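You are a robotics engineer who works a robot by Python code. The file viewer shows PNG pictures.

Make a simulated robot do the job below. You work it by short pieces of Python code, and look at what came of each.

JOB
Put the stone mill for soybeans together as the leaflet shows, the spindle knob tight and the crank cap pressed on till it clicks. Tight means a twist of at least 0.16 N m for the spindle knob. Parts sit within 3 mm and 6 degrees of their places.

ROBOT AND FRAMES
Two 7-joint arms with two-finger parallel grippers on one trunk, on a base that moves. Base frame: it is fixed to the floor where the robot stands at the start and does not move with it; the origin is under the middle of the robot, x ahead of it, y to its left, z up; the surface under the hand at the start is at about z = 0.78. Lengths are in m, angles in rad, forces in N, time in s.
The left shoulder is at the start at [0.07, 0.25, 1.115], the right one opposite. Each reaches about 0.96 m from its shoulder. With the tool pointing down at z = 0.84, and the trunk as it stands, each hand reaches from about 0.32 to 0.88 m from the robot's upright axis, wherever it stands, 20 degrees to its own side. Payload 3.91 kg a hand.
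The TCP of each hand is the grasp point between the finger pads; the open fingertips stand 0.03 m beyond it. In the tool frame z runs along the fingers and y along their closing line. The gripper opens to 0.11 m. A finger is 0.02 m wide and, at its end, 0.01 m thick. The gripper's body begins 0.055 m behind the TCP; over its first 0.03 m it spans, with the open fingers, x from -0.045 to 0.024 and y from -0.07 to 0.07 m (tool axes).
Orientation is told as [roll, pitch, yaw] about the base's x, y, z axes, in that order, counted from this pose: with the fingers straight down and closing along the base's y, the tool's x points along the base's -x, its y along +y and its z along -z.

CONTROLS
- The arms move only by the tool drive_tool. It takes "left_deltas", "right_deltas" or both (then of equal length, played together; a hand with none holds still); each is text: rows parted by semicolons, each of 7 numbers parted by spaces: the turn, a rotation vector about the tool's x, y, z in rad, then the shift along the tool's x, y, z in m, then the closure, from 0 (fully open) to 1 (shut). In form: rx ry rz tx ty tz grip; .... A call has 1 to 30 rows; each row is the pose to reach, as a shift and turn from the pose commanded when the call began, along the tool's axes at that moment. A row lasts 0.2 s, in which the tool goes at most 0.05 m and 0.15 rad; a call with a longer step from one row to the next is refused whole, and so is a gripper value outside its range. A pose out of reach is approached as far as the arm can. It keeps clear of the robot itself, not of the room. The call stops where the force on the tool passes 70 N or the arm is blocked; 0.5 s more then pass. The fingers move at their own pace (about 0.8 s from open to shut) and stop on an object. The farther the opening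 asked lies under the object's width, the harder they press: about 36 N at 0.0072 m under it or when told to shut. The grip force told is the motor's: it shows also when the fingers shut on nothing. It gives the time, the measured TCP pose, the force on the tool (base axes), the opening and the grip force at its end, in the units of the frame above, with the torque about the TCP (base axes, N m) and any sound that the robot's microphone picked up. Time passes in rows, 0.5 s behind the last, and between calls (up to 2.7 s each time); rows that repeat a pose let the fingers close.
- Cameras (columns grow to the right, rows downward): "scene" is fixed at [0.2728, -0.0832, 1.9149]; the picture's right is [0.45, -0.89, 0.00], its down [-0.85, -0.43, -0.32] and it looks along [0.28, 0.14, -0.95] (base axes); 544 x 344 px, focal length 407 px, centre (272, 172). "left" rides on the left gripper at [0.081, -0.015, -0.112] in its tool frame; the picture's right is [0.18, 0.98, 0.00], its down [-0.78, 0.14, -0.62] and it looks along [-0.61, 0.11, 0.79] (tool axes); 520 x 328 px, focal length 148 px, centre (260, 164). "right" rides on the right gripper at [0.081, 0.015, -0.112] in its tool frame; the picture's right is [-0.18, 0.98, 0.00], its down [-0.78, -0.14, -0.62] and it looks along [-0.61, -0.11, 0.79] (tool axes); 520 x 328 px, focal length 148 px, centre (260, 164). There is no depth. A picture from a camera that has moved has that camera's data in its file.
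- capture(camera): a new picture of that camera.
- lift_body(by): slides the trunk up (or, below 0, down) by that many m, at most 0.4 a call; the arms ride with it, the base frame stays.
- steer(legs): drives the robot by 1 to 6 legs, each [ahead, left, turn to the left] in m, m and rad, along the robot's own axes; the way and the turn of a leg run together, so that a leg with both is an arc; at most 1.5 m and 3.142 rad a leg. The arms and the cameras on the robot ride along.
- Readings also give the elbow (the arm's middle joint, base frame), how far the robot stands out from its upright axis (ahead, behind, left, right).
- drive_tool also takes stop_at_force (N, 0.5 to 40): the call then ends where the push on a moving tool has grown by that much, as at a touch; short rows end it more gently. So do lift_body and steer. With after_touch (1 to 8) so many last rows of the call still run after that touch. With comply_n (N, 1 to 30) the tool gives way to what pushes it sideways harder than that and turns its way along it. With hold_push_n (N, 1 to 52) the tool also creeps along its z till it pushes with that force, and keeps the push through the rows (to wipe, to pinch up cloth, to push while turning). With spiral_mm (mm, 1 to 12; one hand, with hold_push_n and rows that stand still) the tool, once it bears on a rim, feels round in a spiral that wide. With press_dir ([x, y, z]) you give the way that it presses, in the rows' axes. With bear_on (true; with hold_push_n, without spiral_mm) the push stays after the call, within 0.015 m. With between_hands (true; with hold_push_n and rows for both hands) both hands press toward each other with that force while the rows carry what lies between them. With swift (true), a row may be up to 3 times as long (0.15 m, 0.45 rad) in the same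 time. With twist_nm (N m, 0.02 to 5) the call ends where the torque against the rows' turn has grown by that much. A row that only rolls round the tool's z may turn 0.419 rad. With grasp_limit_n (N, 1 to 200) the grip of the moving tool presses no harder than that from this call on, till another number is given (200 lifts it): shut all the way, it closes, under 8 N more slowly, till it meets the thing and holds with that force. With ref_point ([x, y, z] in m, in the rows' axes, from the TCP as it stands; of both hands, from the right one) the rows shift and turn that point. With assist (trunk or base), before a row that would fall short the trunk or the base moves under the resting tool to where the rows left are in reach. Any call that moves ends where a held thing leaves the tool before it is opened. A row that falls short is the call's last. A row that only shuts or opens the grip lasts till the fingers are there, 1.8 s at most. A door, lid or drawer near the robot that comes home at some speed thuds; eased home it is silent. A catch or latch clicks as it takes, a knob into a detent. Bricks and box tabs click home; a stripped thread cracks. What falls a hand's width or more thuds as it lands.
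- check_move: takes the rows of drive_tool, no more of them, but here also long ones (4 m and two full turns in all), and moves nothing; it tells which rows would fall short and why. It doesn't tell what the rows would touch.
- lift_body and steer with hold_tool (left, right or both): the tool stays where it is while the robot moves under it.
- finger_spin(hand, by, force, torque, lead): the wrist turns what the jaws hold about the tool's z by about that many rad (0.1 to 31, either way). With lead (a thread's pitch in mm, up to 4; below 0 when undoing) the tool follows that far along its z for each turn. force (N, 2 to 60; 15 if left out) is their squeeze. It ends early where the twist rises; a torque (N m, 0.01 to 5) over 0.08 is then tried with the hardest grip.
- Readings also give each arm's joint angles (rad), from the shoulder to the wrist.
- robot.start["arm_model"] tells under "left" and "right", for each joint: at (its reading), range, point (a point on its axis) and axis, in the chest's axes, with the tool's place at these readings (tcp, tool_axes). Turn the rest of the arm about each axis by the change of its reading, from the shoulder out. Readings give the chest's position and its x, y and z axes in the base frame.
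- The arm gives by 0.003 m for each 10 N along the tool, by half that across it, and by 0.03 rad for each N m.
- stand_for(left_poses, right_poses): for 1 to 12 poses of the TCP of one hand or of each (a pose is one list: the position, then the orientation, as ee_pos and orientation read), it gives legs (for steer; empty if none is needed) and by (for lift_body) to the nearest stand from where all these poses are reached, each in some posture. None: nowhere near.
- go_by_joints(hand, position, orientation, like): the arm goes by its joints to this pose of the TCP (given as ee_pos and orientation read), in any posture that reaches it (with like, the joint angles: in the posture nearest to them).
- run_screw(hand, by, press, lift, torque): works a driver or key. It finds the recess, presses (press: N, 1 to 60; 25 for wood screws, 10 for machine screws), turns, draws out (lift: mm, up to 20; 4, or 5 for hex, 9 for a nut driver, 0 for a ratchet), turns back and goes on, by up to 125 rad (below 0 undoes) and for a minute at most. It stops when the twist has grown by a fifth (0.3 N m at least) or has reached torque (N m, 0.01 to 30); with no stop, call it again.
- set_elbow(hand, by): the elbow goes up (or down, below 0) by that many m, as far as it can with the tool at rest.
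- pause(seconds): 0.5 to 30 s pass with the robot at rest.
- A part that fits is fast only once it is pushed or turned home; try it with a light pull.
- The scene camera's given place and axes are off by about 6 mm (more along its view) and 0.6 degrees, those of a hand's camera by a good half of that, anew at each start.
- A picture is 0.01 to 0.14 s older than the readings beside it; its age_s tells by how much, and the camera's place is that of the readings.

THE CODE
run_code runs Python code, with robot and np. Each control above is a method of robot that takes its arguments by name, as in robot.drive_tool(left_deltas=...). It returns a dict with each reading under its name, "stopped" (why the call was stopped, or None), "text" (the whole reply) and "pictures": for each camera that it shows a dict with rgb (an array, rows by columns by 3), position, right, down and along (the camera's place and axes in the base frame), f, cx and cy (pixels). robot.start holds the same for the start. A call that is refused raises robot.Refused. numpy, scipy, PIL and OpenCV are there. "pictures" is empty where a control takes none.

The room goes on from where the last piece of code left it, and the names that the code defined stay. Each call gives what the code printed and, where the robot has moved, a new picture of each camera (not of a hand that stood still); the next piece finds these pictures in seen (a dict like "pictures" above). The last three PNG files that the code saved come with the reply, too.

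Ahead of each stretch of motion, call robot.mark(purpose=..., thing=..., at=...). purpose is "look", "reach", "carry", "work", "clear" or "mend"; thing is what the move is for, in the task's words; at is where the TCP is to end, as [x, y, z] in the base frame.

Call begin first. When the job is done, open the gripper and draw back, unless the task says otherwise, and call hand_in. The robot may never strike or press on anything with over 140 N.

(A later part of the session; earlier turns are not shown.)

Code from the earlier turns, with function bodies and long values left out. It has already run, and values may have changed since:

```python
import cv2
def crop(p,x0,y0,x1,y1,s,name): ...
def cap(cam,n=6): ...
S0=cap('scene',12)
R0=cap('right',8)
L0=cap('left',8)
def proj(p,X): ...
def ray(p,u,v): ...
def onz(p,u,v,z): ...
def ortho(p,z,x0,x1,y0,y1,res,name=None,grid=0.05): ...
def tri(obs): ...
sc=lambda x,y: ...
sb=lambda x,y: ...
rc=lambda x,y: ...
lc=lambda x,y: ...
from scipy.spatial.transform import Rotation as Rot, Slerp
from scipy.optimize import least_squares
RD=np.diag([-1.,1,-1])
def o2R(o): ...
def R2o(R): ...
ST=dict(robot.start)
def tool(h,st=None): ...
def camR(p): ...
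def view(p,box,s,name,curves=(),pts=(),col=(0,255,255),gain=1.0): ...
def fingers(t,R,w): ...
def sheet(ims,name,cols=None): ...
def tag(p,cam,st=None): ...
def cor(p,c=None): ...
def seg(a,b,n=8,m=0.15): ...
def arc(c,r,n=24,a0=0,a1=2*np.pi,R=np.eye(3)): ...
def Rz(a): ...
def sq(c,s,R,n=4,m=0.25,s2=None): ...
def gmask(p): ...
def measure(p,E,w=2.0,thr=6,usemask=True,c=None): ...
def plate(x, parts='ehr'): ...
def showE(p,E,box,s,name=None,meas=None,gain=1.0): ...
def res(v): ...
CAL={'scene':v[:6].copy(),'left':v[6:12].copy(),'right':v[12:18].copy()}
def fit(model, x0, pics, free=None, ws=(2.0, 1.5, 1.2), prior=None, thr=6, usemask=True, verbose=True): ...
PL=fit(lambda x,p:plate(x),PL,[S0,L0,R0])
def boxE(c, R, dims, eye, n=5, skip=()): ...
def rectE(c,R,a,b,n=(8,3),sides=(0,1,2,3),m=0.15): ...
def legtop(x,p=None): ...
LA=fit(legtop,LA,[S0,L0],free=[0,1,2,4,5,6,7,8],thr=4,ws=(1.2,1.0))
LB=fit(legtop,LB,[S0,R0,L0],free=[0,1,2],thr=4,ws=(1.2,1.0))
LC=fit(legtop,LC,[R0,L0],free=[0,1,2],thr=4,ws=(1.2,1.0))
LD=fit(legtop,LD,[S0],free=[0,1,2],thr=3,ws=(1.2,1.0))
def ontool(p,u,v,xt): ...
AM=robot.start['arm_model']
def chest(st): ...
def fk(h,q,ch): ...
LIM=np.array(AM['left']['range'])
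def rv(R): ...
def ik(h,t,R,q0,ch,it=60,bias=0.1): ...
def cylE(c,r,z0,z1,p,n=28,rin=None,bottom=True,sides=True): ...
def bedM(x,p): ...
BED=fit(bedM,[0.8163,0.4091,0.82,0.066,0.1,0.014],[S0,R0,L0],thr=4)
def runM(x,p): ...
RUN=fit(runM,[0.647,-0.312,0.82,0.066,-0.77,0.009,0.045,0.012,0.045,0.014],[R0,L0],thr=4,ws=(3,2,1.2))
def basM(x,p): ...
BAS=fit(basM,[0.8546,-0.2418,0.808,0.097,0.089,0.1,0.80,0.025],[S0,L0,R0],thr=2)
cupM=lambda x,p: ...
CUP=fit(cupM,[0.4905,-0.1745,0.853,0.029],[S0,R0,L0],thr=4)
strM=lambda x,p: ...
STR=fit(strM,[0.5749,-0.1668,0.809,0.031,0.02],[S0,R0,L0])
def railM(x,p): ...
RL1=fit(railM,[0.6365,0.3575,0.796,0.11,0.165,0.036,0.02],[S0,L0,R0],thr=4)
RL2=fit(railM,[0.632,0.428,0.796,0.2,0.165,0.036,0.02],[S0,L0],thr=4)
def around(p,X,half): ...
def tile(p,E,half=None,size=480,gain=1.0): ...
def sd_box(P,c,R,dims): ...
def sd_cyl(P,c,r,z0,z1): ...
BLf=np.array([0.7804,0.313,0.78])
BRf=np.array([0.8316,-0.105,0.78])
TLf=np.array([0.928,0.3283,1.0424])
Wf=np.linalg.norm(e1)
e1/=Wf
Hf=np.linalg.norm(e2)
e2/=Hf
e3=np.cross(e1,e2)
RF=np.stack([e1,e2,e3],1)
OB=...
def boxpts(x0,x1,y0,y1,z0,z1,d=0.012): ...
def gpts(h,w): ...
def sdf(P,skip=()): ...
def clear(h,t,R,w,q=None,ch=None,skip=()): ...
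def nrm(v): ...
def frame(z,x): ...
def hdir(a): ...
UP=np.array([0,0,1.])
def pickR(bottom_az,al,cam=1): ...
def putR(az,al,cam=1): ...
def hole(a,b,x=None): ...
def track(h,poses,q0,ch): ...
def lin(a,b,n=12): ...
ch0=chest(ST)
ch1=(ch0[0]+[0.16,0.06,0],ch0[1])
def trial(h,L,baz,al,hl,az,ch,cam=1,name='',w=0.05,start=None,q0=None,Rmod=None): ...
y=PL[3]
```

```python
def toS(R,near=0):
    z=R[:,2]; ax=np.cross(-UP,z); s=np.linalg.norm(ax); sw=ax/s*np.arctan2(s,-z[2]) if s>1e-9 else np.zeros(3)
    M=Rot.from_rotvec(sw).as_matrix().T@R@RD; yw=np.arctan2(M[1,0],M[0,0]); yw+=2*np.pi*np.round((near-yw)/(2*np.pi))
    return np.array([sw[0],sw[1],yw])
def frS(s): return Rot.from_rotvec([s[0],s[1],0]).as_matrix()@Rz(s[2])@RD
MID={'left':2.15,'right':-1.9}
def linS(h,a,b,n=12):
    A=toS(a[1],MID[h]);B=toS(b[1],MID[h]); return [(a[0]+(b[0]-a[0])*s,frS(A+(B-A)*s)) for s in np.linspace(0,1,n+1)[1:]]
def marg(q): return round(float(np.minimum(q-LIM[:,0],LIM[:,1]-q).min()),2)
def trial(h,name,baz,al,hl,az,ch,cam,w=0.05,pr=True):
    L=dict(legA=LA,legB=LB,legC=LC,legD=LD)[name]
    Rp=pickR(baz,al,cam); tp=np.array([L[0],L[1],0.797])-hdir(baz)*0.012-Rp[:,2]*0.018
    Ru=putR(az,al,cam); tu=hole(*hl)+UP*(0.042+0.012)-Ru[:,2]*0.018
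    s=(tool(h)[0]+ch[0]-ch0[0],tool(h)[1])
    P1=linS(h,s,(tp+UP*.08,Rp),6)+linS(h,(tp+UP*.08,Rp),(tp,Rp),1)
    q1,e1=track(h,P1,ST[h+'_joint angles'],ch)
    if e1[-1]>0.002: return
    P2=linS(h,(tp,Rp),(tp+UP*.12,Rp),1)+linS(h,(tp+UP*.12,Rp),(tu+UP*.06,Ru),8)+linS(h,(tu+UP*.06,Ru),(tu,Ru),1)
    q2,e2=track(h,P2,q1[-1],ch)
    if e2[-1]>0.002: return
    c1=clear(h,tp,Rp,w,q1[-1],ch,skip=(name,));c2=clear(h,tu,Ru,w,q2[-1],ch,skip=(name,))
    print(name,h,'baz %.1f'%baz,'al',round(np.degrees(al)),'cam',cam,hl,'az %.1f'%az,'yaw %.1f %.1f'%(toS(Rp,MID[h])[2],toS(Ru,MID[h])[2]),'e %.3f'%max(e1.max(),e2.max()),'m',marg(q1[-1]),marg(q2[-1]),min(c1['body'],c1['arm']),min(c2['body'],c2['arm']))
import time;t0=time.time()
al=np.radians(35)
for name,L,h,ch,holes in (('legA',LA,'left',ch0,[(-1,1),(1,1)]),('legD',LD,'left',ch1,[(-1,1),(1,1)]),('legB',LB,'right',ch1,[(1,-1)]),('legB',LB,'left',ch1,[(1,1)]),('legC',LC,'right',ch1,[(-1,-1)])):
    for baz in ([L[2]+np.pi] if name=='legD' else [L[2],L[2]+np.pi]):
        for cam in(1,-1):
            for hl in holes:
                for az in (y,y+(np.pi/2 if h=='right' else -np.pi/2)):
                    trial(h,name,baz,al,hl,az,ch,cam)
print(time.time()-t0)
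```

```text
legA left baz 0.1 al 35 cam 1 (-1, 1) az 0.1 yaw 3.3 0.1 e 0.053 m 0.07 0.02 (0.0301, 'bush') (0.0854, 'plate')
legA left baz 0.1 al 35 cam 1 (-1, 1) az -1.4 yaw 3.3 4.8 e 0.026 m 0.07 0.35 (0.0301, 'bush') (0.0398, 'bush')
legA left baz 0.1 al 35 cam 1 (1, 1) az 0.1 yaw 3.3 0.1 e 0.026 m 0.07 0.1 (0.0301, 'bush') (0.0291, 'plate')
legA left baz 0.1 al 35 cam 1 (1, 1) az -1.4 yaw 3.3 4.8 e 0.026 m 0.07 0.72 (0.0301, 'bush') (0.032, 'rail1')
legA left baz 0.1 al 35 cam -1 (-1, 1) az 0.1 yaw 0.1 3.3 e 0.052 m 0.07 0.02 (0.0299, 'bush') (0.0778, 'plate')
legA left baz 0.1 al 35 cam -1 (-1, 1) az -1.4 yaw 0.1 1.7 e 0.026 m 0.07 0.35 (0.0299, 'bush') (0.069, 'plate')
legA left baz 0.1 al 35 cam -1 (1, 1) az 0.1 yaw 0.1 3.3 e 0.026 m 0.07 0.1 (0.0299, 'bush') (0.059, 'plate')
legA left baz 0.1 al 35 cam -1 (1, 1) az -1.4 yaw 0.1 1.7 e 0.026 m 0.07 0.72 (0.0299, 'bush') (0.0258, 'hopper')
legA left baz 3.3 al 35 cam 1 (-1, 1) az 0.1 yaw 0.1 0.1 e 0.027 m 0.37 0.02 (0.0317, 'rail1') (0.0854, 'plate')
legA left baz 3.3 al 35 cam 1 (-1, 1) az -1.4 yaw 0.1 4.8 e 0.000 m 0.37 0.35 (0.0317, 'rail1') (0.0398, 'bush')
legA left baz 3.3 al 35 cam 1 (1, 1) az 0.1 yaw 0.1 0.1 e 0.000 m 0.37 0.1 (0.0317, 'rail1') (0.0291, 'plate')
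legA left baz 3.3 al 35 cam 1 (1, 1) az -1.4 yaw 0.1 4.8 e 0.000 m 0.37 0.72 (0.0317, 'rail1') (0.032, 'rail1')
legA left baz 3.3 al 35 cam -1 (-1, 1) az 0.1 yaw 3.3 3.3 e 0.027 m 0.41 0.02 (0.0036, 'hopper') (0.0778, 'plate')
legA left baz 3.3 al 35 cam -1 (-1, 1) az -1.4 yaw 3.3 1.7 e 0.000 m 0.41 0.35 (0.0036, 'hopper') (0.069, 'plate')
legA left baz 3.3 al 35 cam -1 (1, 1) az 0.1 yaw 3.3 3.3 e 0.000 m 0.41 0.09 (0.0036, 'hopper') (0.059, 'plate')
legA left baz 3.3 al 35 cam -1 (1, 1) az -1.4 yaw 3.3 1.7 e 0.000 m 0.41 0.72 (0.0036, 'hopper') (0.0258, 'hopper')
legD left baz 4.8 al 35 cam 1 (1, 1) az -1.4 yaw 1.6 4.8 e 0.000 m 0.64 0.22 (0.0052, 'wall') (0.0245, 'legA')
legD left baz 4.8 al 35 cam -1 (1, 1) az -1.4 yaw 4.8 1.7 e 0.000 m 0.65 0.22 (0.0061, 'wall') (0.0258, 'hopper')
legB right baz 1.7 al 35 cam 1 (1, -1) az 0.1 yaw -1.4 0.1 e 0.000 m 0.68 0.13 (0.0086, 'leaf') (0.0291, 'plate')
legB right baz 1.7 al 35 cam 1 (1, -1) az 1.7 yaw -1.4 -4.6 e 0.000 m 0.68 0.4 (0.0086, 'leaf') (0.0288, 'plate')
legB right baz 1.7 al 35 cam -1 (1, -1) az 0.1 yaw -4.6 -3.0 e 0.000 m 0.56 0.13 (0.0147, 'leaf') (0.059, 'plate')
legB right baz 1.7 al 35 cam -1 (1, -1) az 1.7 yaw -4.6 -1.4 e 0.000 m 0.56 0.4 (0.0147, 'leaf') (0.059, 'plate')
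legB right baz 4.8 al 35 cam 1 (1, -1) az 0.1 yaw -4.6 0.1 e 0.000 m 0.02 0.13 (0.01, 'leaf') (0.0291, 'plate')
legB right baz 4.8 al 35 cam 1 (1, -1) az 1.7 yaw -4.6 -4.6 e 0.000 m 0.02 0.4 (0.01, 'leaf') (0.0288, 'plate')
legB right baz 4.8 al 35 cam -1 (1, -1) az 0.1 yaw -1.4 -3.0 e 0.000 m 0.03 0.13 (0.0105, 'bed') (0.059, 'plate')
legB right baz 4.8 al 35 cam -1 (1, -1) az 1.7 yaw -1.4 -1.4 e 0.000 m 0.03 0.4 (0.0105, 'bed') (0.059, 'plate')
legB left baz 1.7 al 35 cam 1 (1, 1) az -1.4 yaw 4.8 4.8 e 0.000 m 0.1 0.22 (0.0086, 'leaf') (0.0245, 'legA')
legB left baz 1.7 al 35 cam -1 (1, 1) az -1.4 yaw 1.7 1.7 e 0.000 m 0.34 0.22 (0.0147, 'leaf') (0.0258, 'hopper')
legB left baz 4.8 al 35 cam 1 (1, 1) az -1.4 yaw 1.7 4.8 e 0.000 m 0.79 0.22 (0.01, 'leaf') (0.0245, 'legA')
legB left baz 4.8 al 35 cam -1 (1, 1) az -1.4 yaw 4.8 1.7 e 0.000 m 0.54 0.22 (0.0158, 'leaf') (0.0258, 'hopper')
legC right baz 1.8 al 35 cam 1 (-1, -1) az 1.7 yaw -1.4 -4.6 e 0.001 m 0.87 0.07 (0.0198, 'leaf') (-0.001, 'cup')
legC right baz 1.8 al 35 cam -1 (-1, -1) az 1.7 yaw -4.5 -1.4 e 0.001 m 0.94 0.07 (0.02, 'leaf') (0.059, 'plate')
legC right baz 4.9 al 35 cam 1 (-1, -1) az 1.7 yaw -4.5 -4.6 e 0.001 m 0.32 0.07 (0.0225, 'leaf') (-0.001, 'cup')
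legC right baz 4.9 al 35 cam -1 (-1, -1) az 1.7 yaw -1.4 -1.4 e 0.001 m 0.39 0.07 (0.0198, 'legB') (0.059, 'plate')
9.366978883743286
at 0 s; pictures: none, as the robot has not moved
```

```python
CMD={h:tool(h) for h in('left','right')}; GW={'left':0.11,'right':0.11}; LOG=[]; PICS=[S0,L0,R0]
def pathgen(h,wps,v=0.04,wv=0.12,blend=0.03,start=None,w0=None,n=None):
    # wps: list of (pos,R,width or None); returns list of (pos,R,width)
    t0,R0=start or CMD[h]; w0=GW[h] if w0 is None else w0
    K=[np.concatenate([t0,toS(R0,MID[h]),[w0]])]
    for wp in wps:
        t,R,w=(list(wp)+[None])[:3]
        K.append(np.concatenate([K[-1][:3] if t is None else t,K[-1][3:6] if R is None else (toS(R,MID[h]) if np.ndim(R)==2 else R),[K[-1][6] if w is None else w]]))
    K=np.array(K)
    def dist(a,b): return max(np.linalg.norm(a[:3]-b[:3])/v,np.linalg.norm(rv(frS(a[3:6]).T@frS(b[3:6])))/wv,abs(a[6]-b[6])/0.025,1e-9)
    D=[K[0]];prev=K[0]
    for i in range(1,len(K)):
        if i<len(K)-1 and blend>0:
            f1=min(0.45,blend/max(np.linalg.norm(K[i,:3]-K[i-1,:3]),1e-6));f2=min(0.45,blend/max(np.linalg.norm(K[i+1,:3]-K[i,:3]),1e-6))
            a=K[i]+(K[i-1]-K[i])*f1;b=K[i]+(K[i+1]-K[i])*f2
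            D+=[prev+(a-prev)*s for s in np.linspace(0,1,25)[1:]]+[(1-s)**2*a+2*s*(1-s)*K[i]+s*s*b for s in np.linspace(0,1,15)[1:]];prev=b
        else: D+=[prev+(K[i]-prev)*s for s in np.linspace(0,1,25)[1:]];prev=K[i]
    D=np.array(D);S=np.concatenate([[0],np.cumsum([dist(D[i],D[i+1]) for i in range(len(D)-1)])])
    if n is None: n=max(2,int(np.ceil(S[-1]+1.6)))
    k=np.arange(n)+.5; sp=np.minimum(1,np.minimum(k/1.4,(n-k)/2.0)); u=np.cumsum(sp)/sp.sum()*S[-1]
    X=np.stack([np.interp(u,S,D[:,j]) for j in range(7)],1)
    return [(x[:3],frS(x[3:6]),x[6]) for x in X]
def rows(h,P,start=None):
    t0,R0=start or CMD[h]
    return '; '.join(' '.join('%.5f'%a for a in [*rv(R0.T@R),*(R0.T@(t-t0)),float(np.clip(1-w/0.11,0,1))]) for t,R,w in P)
def upd(r):
    global ST
    ST={**ST,**{k:v for k,v in r.items() if k!='pictures'}}; LOG.append(dict(ST))
def rep(r,hs):
    print('t',r.get('time'),'stopped:',r['stopped'])
    for h in hs:
        t,R=tool(h); print(' ',h,t,R2o(R),'dev mm',np.round((t-CMD[h][0])*1e3,1),'mrad',np.round(rv(R@CMD[h][1].T)*1e3),'F',ST[h+'_force'],'T',ST[h+'_torque'],'w',ST[h+'_grip_width'],ST[h+'_finger_force'],'q',ST[h+'_joint angles'])
    std=('time:','left_','right_','trunk travel','robot x','stands out','chest ')
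    for l in r['text'].split('\n'):
        if not l.startswith(std): print('  |',l)
def play(PP,**kw):
    a={h+'_deltas':rows(h,P) for h,P in PP.items()}
    r=robot.drive_tool(**a,**kw); upd(r)
    for h,P in PP.items():
        CMD[h]=(P[-1][0],P[-1][1]); GW[h]=P[-1][2]
    rep(r,list(PP))
    if r['stopped'] or 'hold_push_n' in kw or 'comply_n' in kw:
        for h in PP: CMD[h]=tool(h)
    return r
def sim(h,P,skip=(),q0=None,ch=None,held=None,pr=True):
    ch=ch or chest(ST); qs,es=track(h,[(t,R) for t,R,w in P],ST[h+'_joint angles'] if q0 is None else q0,ch); best={}
    for i,((t,R,w),q) in enumerate(zip(P,qs)):
        c=clear(h,t,R,max(w,0.0),q,ch,skip)
        if held is not None: c['held']=sdf(held@R.T+t,skip)
        for k,vv in c.items():
            if k not in best or vv[0]<best[k][0]: best[k]=(*vv,i)
    if pr: print(h,'rows',len(P),'ikerr %.3f'%es.max(),'margin',min(marg(q) for q in qs),best)
    return qs
def chk(PP): print('check:',robot.check_move(**{h+'_deltas':rows(h,P) for h,P in PP.items()})['text'])
def snap(cam,n=5):
    p=tag(cap(cam,n),cam); p['i']=len(LOG); PICS.append(p); return p
def legpick(L,baz,al,cam=1,up=0.012,zt=0.7797):
    Rp=pickR(baz,al,cam); zc=0.03-(0.011-0.01*np.sin(al))/np.cos(al)
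    return np.array([L[0],L[1],zt+0.014])-hdir(baz)*up-Rp[:,2]*zc,Rp
al=np.radians(38)
tp,Rp=legpick(LA,LA[2]+np.pi,al,up=0.004)
P=pathgen('left',[(tp-Rp[:,2]*0.03+UP*0.04,Rp,0.06)])
sim('left',P);chk({'left':P})
Ru=putR(y,al); tu=hole(-1,1)+UP*0.046-Ru[:,2]*0.024
chk({'left':[P[-1],(tp,Rp,.06),(tp+UP*.06,Rp,.02),(tu+UP*.035,Ru,.02),(tu,Ru,.02),(tu-Ru[:,2]*.05+UP*0.03,Ru,.06)]})
print(tp,tu)
```

```text
left rows 8 ikerr 0.000 margin 0.15 {'fing': (0.0415, 'legA', 7), 'body': (0.0737, 'hopper', 7), 'arm': (0.125, 'hopper', 7)}
check: every row is in reach
check: left hand would fall short: row 4, 6 (row 4: joint 4 at its end (1 is at the shoulder); short by 0.02 m and 0.175 rad; the last pose is in reach with the trunk moved by 0.1 m; with assist the robot looks for a place from which the rows are in reach)
[0.4768 0.3163 0.8125] [0.4399 0.1504 0.8638]
at 0 s; pictures: scene
```

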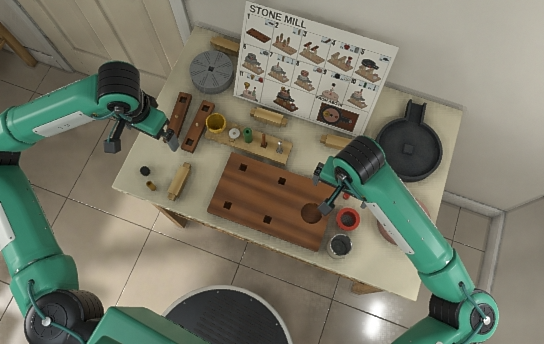

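```python
robot.mark(purpose='reach',thing='first post (leg)',at=[float(a) for a in tp])
r=play({'left':P})
L1=snap('left');S1=snap('scene')
t,R=tool('left'); print(R.T@(L1['p0']-t)); print(R.T@L1['R0']); print(ST['chest position'],ST['robot x, y, heading'])
p_,R_,_,_=fk('left',ST['left_joint angles'],chest(ST)); print(p_,R2o(R_))
showE(L1,np.concatenate([plate(PL),legtop(LA),railM(RL1,0),railM(RL2,0)]),(0,0,520,240),3,'a.png')
```

```text
t 2.9 stopped: None
  left [0.496  0.3171 0.8766] [0.    0.663 0.114] dev mm [ 0.9 -1.3  0.5] mrad [ 0. -0.  2.] F [-1.2, 0.4, 1.0] T [-0.01, 0.03, -0.01] w 0.0605 0.1 q [1.429, 0.937, -1.587, 1.665, -1.164, 1.881, -2.244]
  | left joints allow a turn about the tool's z of: [0.698, -5.411]
[ 0.081  -0.0167 -0.1102]
[[ 0.1777 -0.7758 -0.6055]
 [ 0.9841  0.1399  0.1095]
 [-0.0003 -0.6153  0.7883]]
[0.0045, 0.0013, 1.1104] [0.0001, -0.001, -0.001]
[0.4908 0.3163 0.8774] [-0.0004  0.6587  0.1133]
at 3 s; pictures: scene, left, a.png
```

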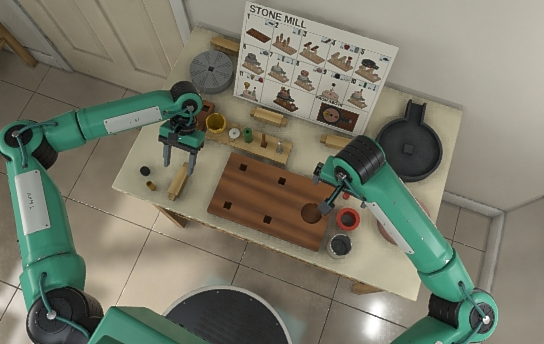

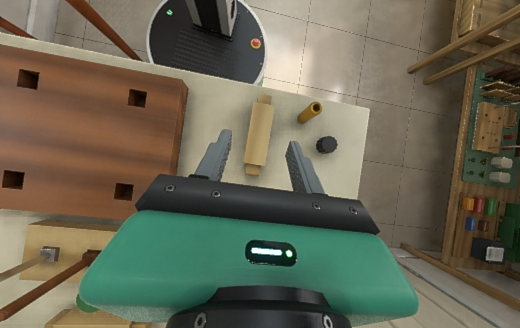

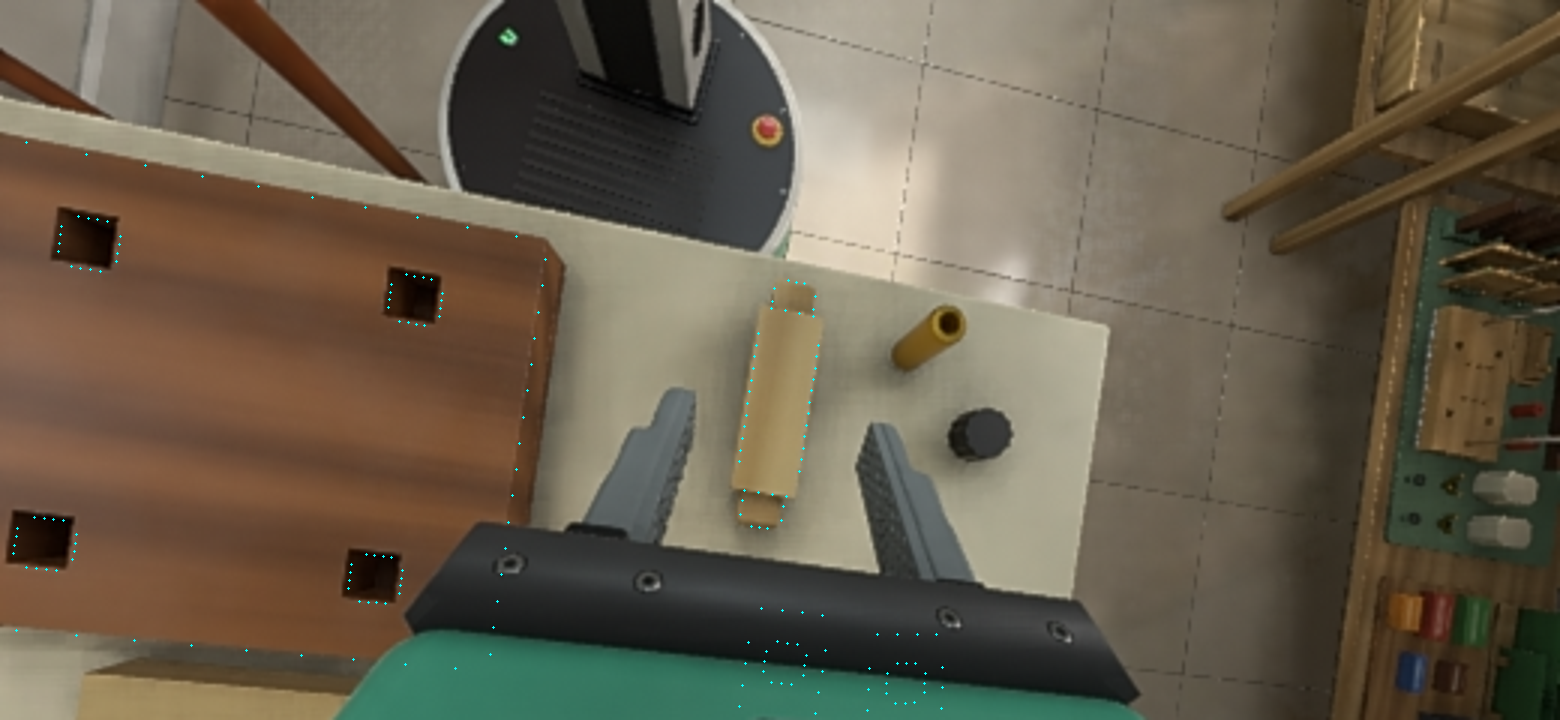

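```python
def fingE(x,p):
    t,R=p['tools'][p['cam']]; w=p['w'][p['cam']]; hw,zt,dy,th=x[:4]; E=[]
    for sg in(1,-1):
        yy=sg*(w/2+dy)
        E+=[seg([-hw,yy,-0.012],[-hw,yy,zt],8,.1),seg([-hw,yy,zt],[hw,yy,zt],5,.2),seg([hw,yy,zt],[hw,yy+sg*th,zt],3,.3),seg([hw,yy+sg*th,zt],[hw,yy+sg*th,0.012],4,.2)]
    return np.concatenate(E)@R.T+t
FG=np.array([0.01,0.03,0.0,0.01])
sheet([showE(L1,fingE(FG,L1),(185,120,335,200),10),showE(L0,fingE(FG,L0),(170,110,350,200),8)],'a.png',1)
```

```text
at 3 s; pictures: a.png
```

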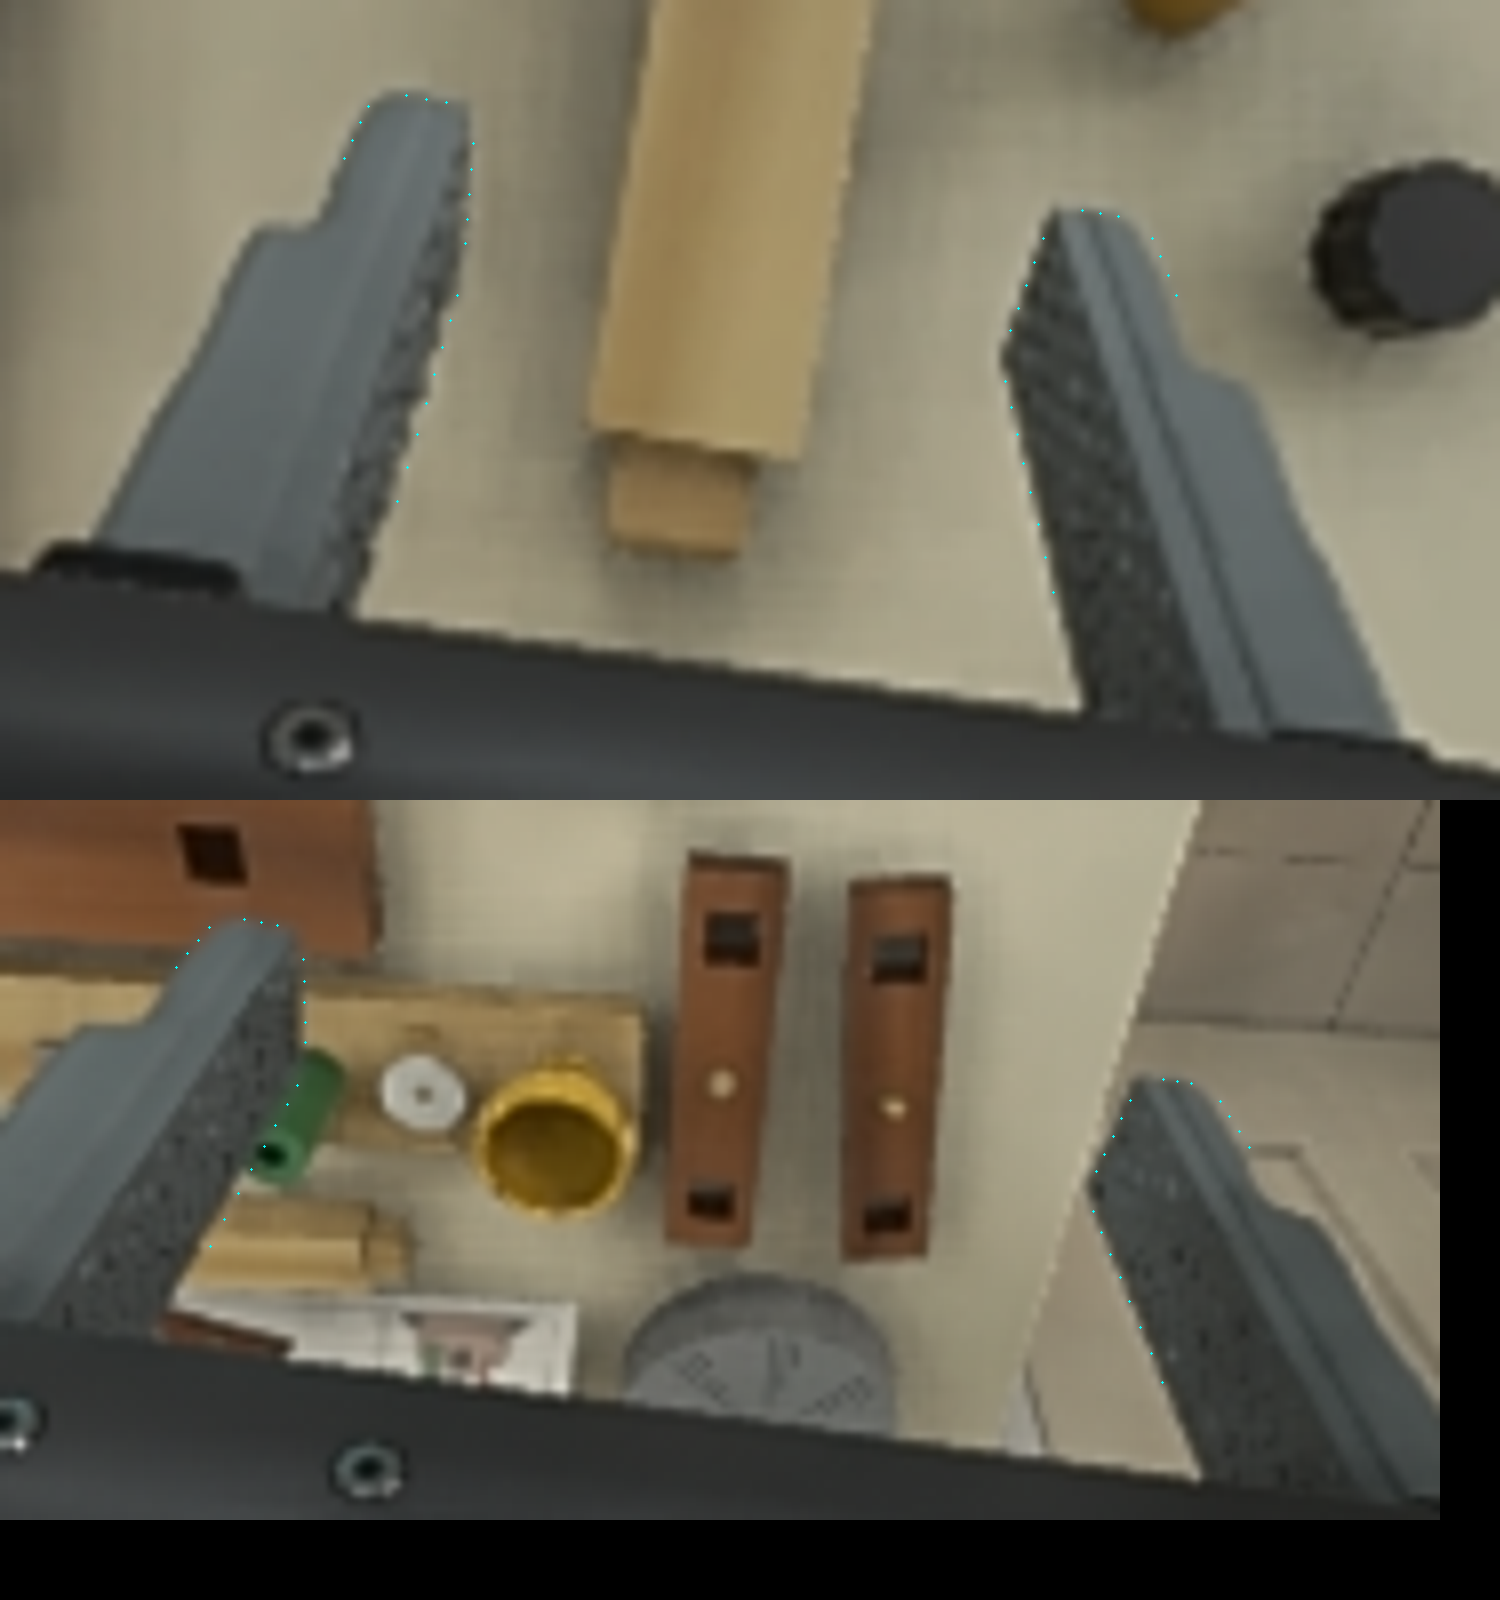

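```python
X0={'left':(np.array([0.0809,-0.0168,-0.1103]),None),'right':(np.array([0.0815,0.0137,-0.114]),None)}
for h,ps in (('left',[L0,L1]),('right',[R0])):
    X0[h]=(X0[h][0],Rot.from_matrix([p['tools'][h][1].T@p['R0'] for p in ps]).mean().as_matrix())
def retag(p):
    h=p['cam']
    if h=='scene' or 'raw' in p: return p
    t,R=p['tools'][h]; Rc=p['R0']@X0[h][1].T; tc=p['p0']-Rc@X0[h][0]
    p['raw']=(t,R,tc,Rc)
    Rm=Rot.from_matrix([R,Rc]).mean().as_matrix(); tm=(t+tc)/2
    p['tools'][h]=(tm,Rm); p['p0']=tm+Rm@X0[h][0]; p['R0']=Rm@X0[h][1]; p['dp']=np.zeros(6); p.pop('mask',None)
    return p
for p in PICS: retag(p)
def snap(cam,n=5):
    p=retag(tag(cap(cam,n),cam)); p['i']=len(LOG); PICS.append(p); return p
def cor(p,c=None,dp=None,own=False):
    c=CAL[p['cam']] if c is None else c
    R=p['R0']@Rot.from_rotvec(c[3:]).as_matrix(); pos=p['p0']+p['R0']@c[:3]
    if p['cam']!='scene' and not own:
        dp=p['dp'] if dp is None else dp; t=p['tools'][p['cam']][0]; D=Rot.from_rotvec(dp[3:]).as_matrix()
        R=D@R; pos=t+D@(pos-t)+dp[:3]
    q=dict(p); q['position']=pos; q['right'],q['down'],q['along']=R.T
    return q
def ptool(p,dp=None):
    dp=p['dp'] if dp is None else dp; t,R=p['tools'][p['cam']]; return t+dp[:3],Rot.from_rotvec(dp[3:]).as_matrix()@R
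def fingL(x,w):
    hw,zt,dy,th=x[:4]; E=[]
    for sg in(1,-1):
        yy=sg*(w/2+dy)
        E+=[seg([-hw,yy,-0.012],[-hw,yy,zt],8,.1),seg([-hw,yy,zt],[hw,yy,zt],5,.2),seg([hw,yy,zt],[hw,yy+sg*th,zt],3,.3),seg([hw,yy+sg*th,zt],[hw,yy+sg*th,0.012],4,.2)]
    return np.concatenate(E)
def gmask(p):
    if p['cam']=='scene': return np.zeros(p['rgb'].shape[:2],bool)
    if 'mask' in p: return p['mask']
    q=cor(p,own=True); t,R=p['tools'][p['cam']]; w=p['w'][p['cam']]; m=np.zeros(p['rgb'].shape[:2],np.uint8)
    def hull(P): cv2.fillConvexPoly(m,cv2.convexHull(np.int32(np.round(proj(q,np.array(P)@R.T+t)))),1)
    for sg in (1,-1):
        hull([[x,sg*(w/2+y),z] for x in(-.01,.01) for y,z in((0,.03),(.01,.03),(0,-.05),(.01,-.05))])
        hull([[x,sg*(w/2+y),z] for x in(-.01,.01) for y,z in((0,.008),(.015,.008),(0,-.05),(.018,-.05))])
    hull([[x,y,z] for x in(-.03,.024) for y in(-.058,.058) for z in(-.054,-.11)])
    p['mask']=cv2.dilate(m,np.ones((5,5),np.uint8))>0
    return p['mask']
def bundle(items,fpics,freecal=('scene','left','right'),ws=(2.5,1.5,1.2),sp=(0.0006,0.002),calprior=None):
    # items: list of dict(model,x,free,pics,sig(optional prior sigmas))
    global FG
    pics={id(p):p for it in items for p in it['pics']}; hp=[p for p in pics.values() if p['cam']!='scene']
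    xi=[np.array(it['x'],float) for it in items]
    for w in ws:
        Ms=[[measure(p,it['model'](it['x'],p),w,it.get('thr',5)) for p in it['pics']] for it in items]
        Mf=[measure(p,fingL(FG,p['w'][p['cam']])@ptool(p)[1].T+ptool(p)[0],1.5,8,False) for p in fpics]
        v0=np.concatenate([CAL[c] for c in freecal]+[p['dp'] for p in hp]+[np.array(it['x'])[it['free']] for it in items]+[FG if fpics else []])
        def unpack(v):
            k=0;C=dict(CAL);D={};Xs=[]
            for c in freecal: C[c]=v[k:k+6];k+=6
            for p in hp: D[id(p)]=v[k:k+6];k+=6
            for it in items:
                x=np.array(it['x'],float);n=len(it['free']);x[it['free']]=v[k:k+n];k+=n;Xs.append(x)
            return C,D,Xs,v[k:]
        def r(v,pr=False):
            C,D,Xs,fg=unpack(v); Q={i:cor(p,C[p['cam']],D.get(i)) for i,p in pics.items()}; out=[]
            for it,x,M in zip(items,Xs,Ms):
                for p,(m,n,ok) in zip(it['pics'],M):
                    e=((proj(Q[id(p)],it['model'](x,p)[:,0])-m)*n).sum(1)[ok]; out.append(e/0.35)
            for p,(m,n,ok) in zip(fpics,Mf):
                t,R=p['tools'][p['cam']]; out.append(((proj(cor(p,C[p['cam']],own=True),fingL(fg,p['w'][p['cam']])[:,0]@R.T+t)-m)*n).sum(1)[ok]/0.35)
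            e=np.concatenate(out); 
            if pr: print('median px',np.round(np.median(np.abs(e))*.35,3),'n',len(e))
            out=[np.sign(e)*np.sqrt(np.log1p(e**2))]
            for c in freecal: out.append(C[c]/([.004,.004,.008,.007,.007,.007] if c=='scene' else [.0025]*3+[.005]*3))
            for p in hp: out.append(D[id(p)]/p.get('sig',[sp[0]]*3+[sp[1]]*3))
            for it,x,x0 in zip(items,Xs,xi):
                if 'sig' in it: out.append(((x-x0)/it['sig'])[it['free']])
            if fpics: out.append((fg-[.01,.03,0,.01])/[.0003,.0002,.0003,.001])
            return np.concatenate(out)
        s=least_squares(r,v0,x_scale=1e-3,max_nfev=12); C,D,Xs,fg=unpack(s.x)
        for c in freecal: CAL[c]=C[c].copy()
        for p in hp: p['dp']=D[id(p)].copy()
        for it,x in zip(items,Xs): it['x']=x
        if fpics: FG=fg.copy()
    r(s.x,True)
    for c in freecal: print(c,np.round(CAL[c]*1e3,1))
    for p in hp: print(' dp',p['cam'],p.get('i'),np.round(p['dp']*1e3,1))
    for it in items: print(it.get('name'),it['x'])
    if fpics: print('FG',FG)
plateH=lambda x,p:plate(x)
IT={'plate':dict(name='plate',model=plateH,x=PL,free=list(range(11)),pics=[S0,S1,L0,R0,L1]),
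'legA':dict(name='legA',model=legtop,x=LA,free=list(range(9)),pics=[S0,L0,L1],thr=4,sig=np.array([1,1,1,.002,.0003,1,1,1,1])),
'rail1':dict(name='rail1',model=railM,x=RL1,free=list(range(7)),pics=[S0,L0]),
'bed':dict(name='bed',model=bedM,x=BED,free=list(range(6)),pics=[S0,R0]),
'str':dict(name='str',model=strM,x=STR,free=list(range(5)),pics=[S0,R0,L0])}
t0=time.time();bundle(list(IT.values()),[L0,L1,R0]);print(time.time()-t0)
showE(L1,np.concatenate([plate(IT['plate']['x']),legtop(IT['legA']['x'])]),(0,40,350,230),4.4,'a.png')
```

```text
median px 0.103 n 1253
scene [  0.7  -1.8 -12.   -3.1  -2.5  -3.1]
left [ 1.9  0.6  2.1 -2.   1.4 -6.3]
right [ 0.8 -2.4  4.   6.8 -1.1 -2. ]
 dp left None [-0.1 -0.6 -0.2 -0.2 -0.4 -0.4]
 dp right None [ 0.3  0.3 -0.   1.   0.7 -1.2]
 dp left 1 [-0.2  0.3  0.  -0.3  0.1 -0.7]
plate [0.5246 0.1009 0.8063 0.1208 0.1198 0.0203 0.1698 0.03   0.0948 0.1099 0.2197]
legA [0.4584 0.314  0.1022 0.7803 0.0292 0.0843 0.0198 0.0158 0.0169]
rail1 [0.6358 0.3567 0.8001 0.117  0.1704 0.0378 0.0202]
bed [0.8149 0.4093 0.8192 0.0679 0.1512 0.0159]
str [ 0.5751 -0.1657  0.8124  0.0322  0.0213]
FG [0.0096 0.03   0.0003 0.0092]
29.240910291671753
at 3 s; pictures: a.png
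```

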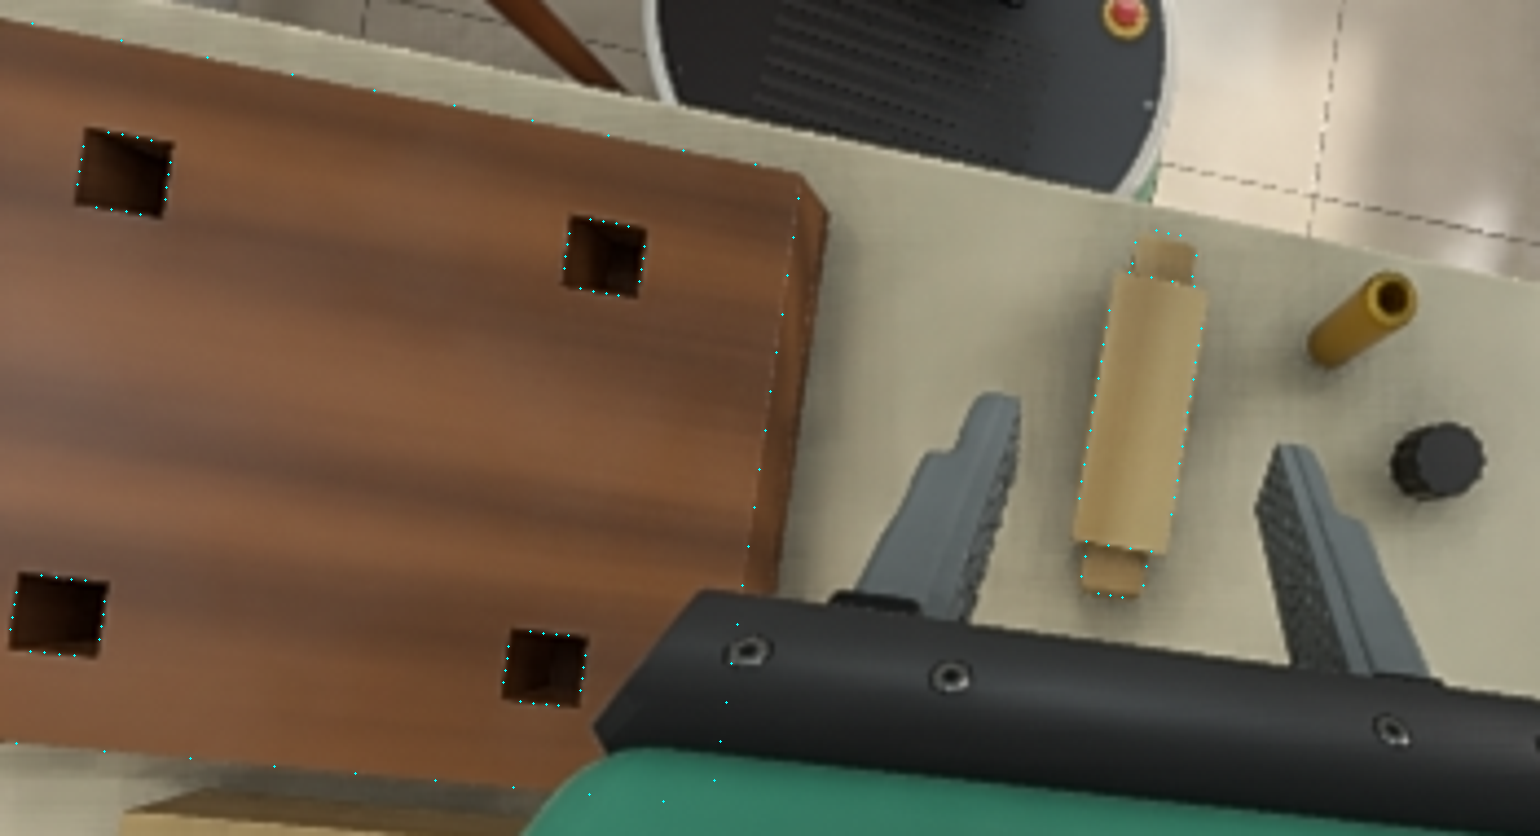

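```python
PL=IT['plate']['x'];LA=IT['legA']['x'].copy()
def tabM(x,p):
    R=Rz(x[3]);c=np.array([x[0],x[1],x[2]]) # near-left corner
    return np.concatenate([seg(c,c+R@[0,-0.5,0],30,.02),seg(c,c+R@[0.25,0,0],20,.03)])
TB=fit(tabM,[0.357,0.485,0.782,0.115],[S0,L0,L1],ws=(3,2,1.2))
def plb(x,p):
    c=np.array([PL[0],PL[1],x[0]]);R=Rz(PL[3]); return seg(c+R@[-.095,.11,0],c+R@[.02,.11,0],20,.05)
fit(plb,[0.782],[L1])
bushM=lambda x,p:cylE(x[:2],x[3],x[5],x[2],p,n=16,rin=x[4])
BU=fit(bushM,[0.4105,0.376,0.826,0.008,0.005,0.782],[S0,L0,L1],free=range(5),thr=4)
knobM=lambda x,p:cylE(x[:2],x[3],x[4],x[2],p,n=20)
KN=fit(knobM,[0.443,0.421,0.798,0.013,0.782],[S0,L0,L1],free=range(4),thr=3)
LA=fit(legtop,LA,[L1],free=[0,1,2],thr=3)
sheet([tile(L1,bushM(BU,L1)),tile(L1,knobM(KN,L1),gain=1.8),tile(L1,legtop(LA))],'a.png',3)
```

```text
n [47, 50, 42] med px 0.231 x [0.3546 0.4911 0.775  0.1147]
n [20] med px 0.109 x [0.7833]
n [45, 41, 48] med px 0.21 x [0.4087 0.3762 0.8275 0.0086 0.0048 0.782 ]
n [34, 38, 38] med px 0.18 x [0.4407 0.4234 0.7953 0.0132 0.782 ]
n [43] med px 0.144 x [0.4585 0.314  0.1012 0.7803 0.0292 0.0843 0.0198 0.0158 0.0169]
at 3 s; pictures: a.png
```

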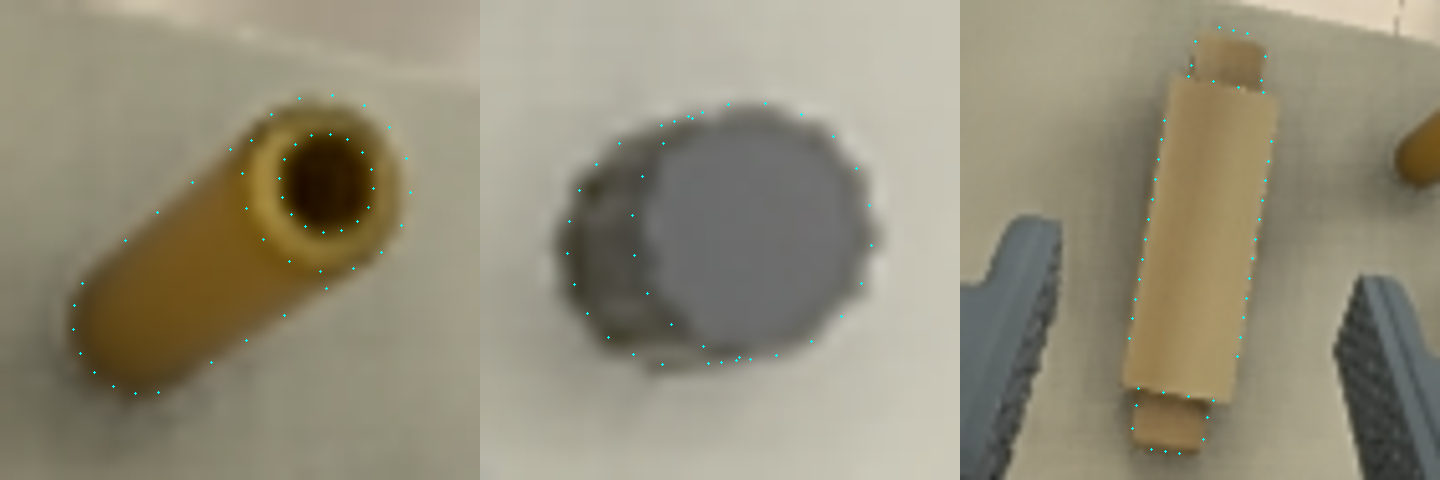

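```python
ZT=0.7822
OB['table']=('b',[0.709,0.067,ZT-0.04],Rz(.115),[0.60,0.91,0.08])
OB['plate']=('b',np.array([*PL[:2],PL[2]-0.012])+Rz(PL[3])@[0,-0.055,0],Rz(PL[3]),[0.19,0.33,0.024])
tp,Rp=legpick(LA,LA[2]+np.pi,al,up=0.004,zt=ZT)
def hold(P,w,n=1): return P+[(P[-1][0],P[-1][1],w)]*n
CMD['left']=tool('left') if False else CMD['left']
P=pathgen('left',[(tp,Rp,0.05)],v=0.025); sim('left',P,skip=('legA',))
r=play({'left':hold(P,0.0,2)})
```

```text
left rows 5 ikerr 0.000 margin 0.19 {'fing': (0.003, 'table', 4), 'body': (0.0319, 'rail1', 4), 'arm': (0.0673, 'hopper', 4)}
t 4.9 stopped: None
  left [0.4748 0.3147 0.8156] [0.001 0.664 0.102] dev mm [-2.2 -1.2  0.6] mrad [1. 1. 0.] F [0.1, 0.1, 1.1] T [-0.02, -0.01, 0.02] w 0.0292 35.8 q [1.342, 0.937, -1.634, 1.681, -1.237, 1.777, -2.278]
  | left joints allow a turn about the tool's z of: [0.698, -5.411]
at 5 s; pictures: scene, left
```

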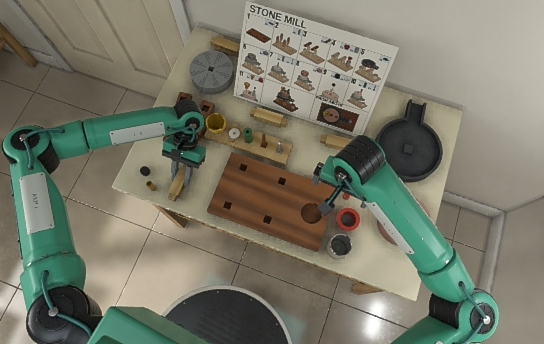

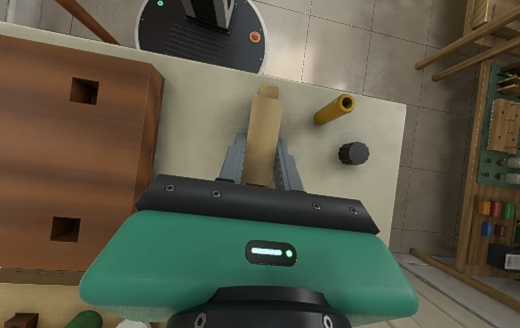

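```python
L2=snap('left')
print(L2['raw'][0],L2['raw'][2],rv(L2['raw'][1]@L2['raw'][3].T)); print(fk('left',ST['left_joint angles'],chest(ST))[0],ST['chest position'])
def locate(p,Ef,ws=(3,1.5,1.2),sig=(0.002,0.002),thr=5):
    # solve the picture's pose error from known edges
    for w in ws:
        E=Ef(p); m,n,ok=measure(p,E,w,thr)
        def r(d):
            e=((proj(cor(p,dp=d),E[:,0])-m)*n).sum(1)[ok]/0.35
            return np.concatenate([np.sign(e)*np.sqrt(np.log1p(e**2)),d/([sig[0]]*3+[sig[1]]*3)])
        s=least_squares(r,p['dp'],x_scale=1e-3); p['dp']=s.x
    print('dp',np.round(p['dp']*1e3,1),'n',ok.sum(),'med',np.round(np.median(np.abs(s.fun[:-6]))*.35,2))
locate(L2,lambda p:np.concatenate([plate(PL),bushM(BU,p),knobM(KN,p)]))
LA2=LA.copy();LA2[3:9]=ZT-0.001,0.03,0.084,0.0195,0.016,0.016
LA2=fit(legtop,LA2,[L2],free=[0,1,2],thr=3)
showE(L2,np.concatenate([plate(PL),legtop(LA2),bushM(BU,L2),knobM(KN,L2)]),(40,50,390,260),4.4,'a.png')
```

```text
[0.4748 0.3147 0.8156] [0.4787 0.3149 0.8159] [-0.0003 -0.0013 -0.0001]
[0.4728 0.3133 0.8182] [0.0045, 0.0011, 1.1142]
dp [ 0.6 -0.6  0.4  1.1  0.6  1.6] n 129 med 0.23
n [18] med px 0.283 x [0.4604 0.3133 0.1293 0.7812 0.03   0.084  0.0195 0.016  0.016 ]
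at 5 s; pictures: a.png
```

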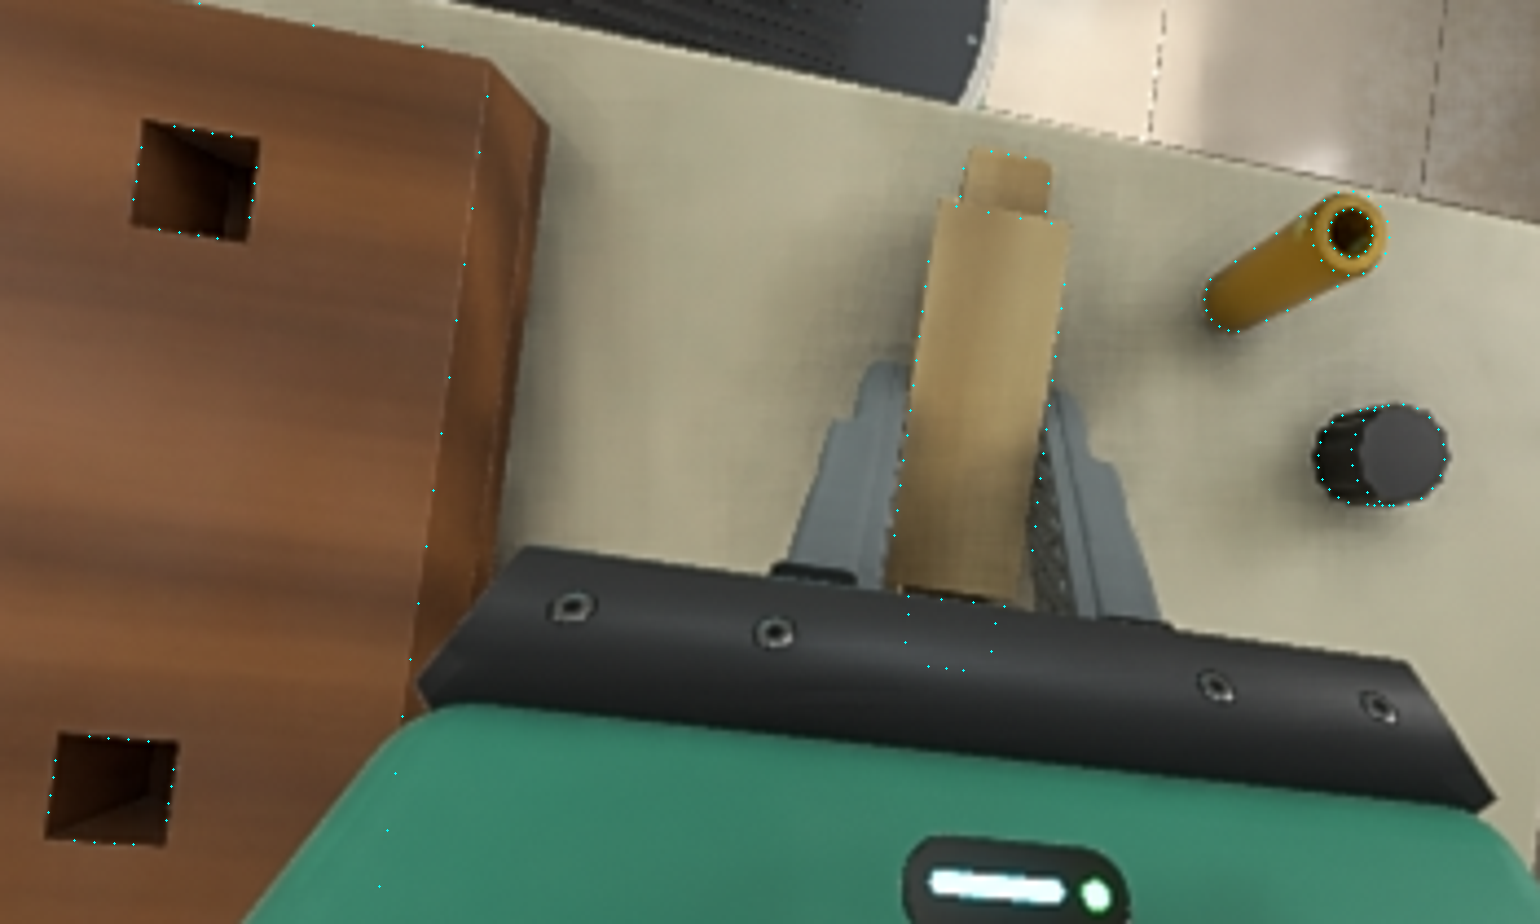

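```python
print(seen['left']['position'], r['pictures'].keys(), r['pictures']['left']['position'] if 'left' in r['pictures'] else None)
rr=robot.capture(camera='left'); print(rr.keys(), rr['pictures']['left']['position'])
t,R=tool('left'); print(t+R@X0['left'][0])
print(r.keys())
```

```text
[0.4848 0.2985 0.9526] dict_keys([]) None
dict_keys(['stopped', 'text', 'taken', 'pictures']) [0.4848 0.2985 0.9526]
[0.4808 0.2983 0.9523]
dict_keys(['stopped', 'text', 'time', 'left_ee_pos', 'left_orientation', 'left_force', 'left_mean force', 'left_torque', 'left_grip_width', 'left_finger_force', 'left_joint angles', 'left_elbow', 'right_ee_pos', 'right_orientation', 'right_force', 'right_mean force', 'right_torque', 'right_grip_width', 'right_finger_force', 'right_joint angles', 'right_elbow', "left joints allow a turn about the tool's z of", 'trunk travel left (down, up)', 'robot x, y, heading', 'stands out', 'chest position', 'chest axes', 'pictures'])
at 5 s; pictures: none, as the robot has not moved
```

```python
def resync(h,p):
    # take the commanded pose as the one seen in picture p (no load)
    t,R=ptool(p); print('resync',np.round((t-CMD[h][0])*1e3,1),np.round(rv(R@CMD[h][1].T)*1e3,1)); CMD[h]=(t,R)
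CMD['left']=(CMD['left'][0]+[0.0004,-0.0013,0.0007],CMD['left'][1])
def leg_in_tool(h,L,baz):
    t,R=CMD[h]; c=R.T@(np.array([L[0],L[1],ZT+0.015])-t); c[1]=0
    zl=R.T@(-hdir(baz)); zl[1]=0; zl=nrm(zl); yl=np.array([0,1.,0]); return c,np.stack([np.cross(yl,zl),yl,zl],1)
HL=leg_in_tool('left',LA,LA[2]+np.pi); print(HL)
def legput(HL,hl,az,cam,dz):
    c,Rl=HL; yv=np.cross(UP,hdir(az))*cam   # tool y in the world
    W=np.stack([np.cross(yv,UP),yv,UP],1); R=W@Rl.T
    return hole(*hl)+UP*(0.042+dz)-R@c,R
def legpts(HL): return boxpts(-.015,.015,-.015,.015,-.042,.042).__class__ and np.concatenate([boxpts(-.015,.015,-.015,.015,-.042,.042),boxpts(-.01,.01,-.01,.01,-.058,.058)])@HL[1].T+HL[0]
y=PL[3]
tu,Ru=legput(HL,(-1,1),y,1,0.016+0.008); print(tu,R2o(Ru))
robot.mark(purpose='carry',thing='first post (leg)',at=[float(a) for a in legput(HL,(-1,1),y,1,0)[0]])
def lift(by,**kw):
    z0=[tool(h)[0] for h in('left','right')]
    r=robot.lift_body(by=by,**kw); upd(r)
    if 'hold_tool' not in kw:
        for h in CMD: CMD[h]=(CMD[h][0]+UP*by,CMD[h][1])
    rep(r,['left','right']); print(ST['chest position']); return r
lift(0.10)
del OB['legA']
P=pathgen('left',[(tu+UP*0.025,Ru),(tu,Ru)],blend=0.02); sim('left',P,held=legpts(HL)); chk({'left':P})
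```

```text
(array([0.0035, 0.    , 0.0262]), array([[-0.6157,  0.    , -0.788 ],
       [ 0.    ,  1.    ,  0.    ],
       [ 0.788 ,  0.    , -0.6157]]))
[0.4394 0.151  0.8913] [-0.     -0.9076  0.1208]
t 6.8 stopped: None
  left [0.4761 0.3148 0.9138] [-0.001  0.664  0.102] dev mm [-1.3  0.2 -1.9] mrad [-1.  1.  1.] F [-0.1, -0.7, 0.3] T [0.01, -0.02, 0.03] w 0.0292 36.1 q [1.351, 0.937, -1.644, 1.682, -1.232, 1.775, -2.278]
  right [ 0.5686 -0.1104  1.1423] [-0.002  0.002  0.001] dev mm [ 2.  -1.6 -0.5] mrad [-0.  1.  0.] F [-0.3, -0.1, 1.1] T [0.01, -0.02, -0.02] w 0.1101 0.1 q [1.47, 0.489, -1.114, 1.744, -1.595, 1.99, -1.913]
[0.005, 0.0014, 1.2121]
left rows 16 ikerr 0.000 margin 0.01 {'fing': (0.0586, 'plate', 15), 'body': (0.1082, 'plate', 15), 'arm': (0.1702, 'hopper', 0), 'held': (0.008, 'plate', 15)}
check: every row is in reach
at 7 s; pictures: scene, right, left
```

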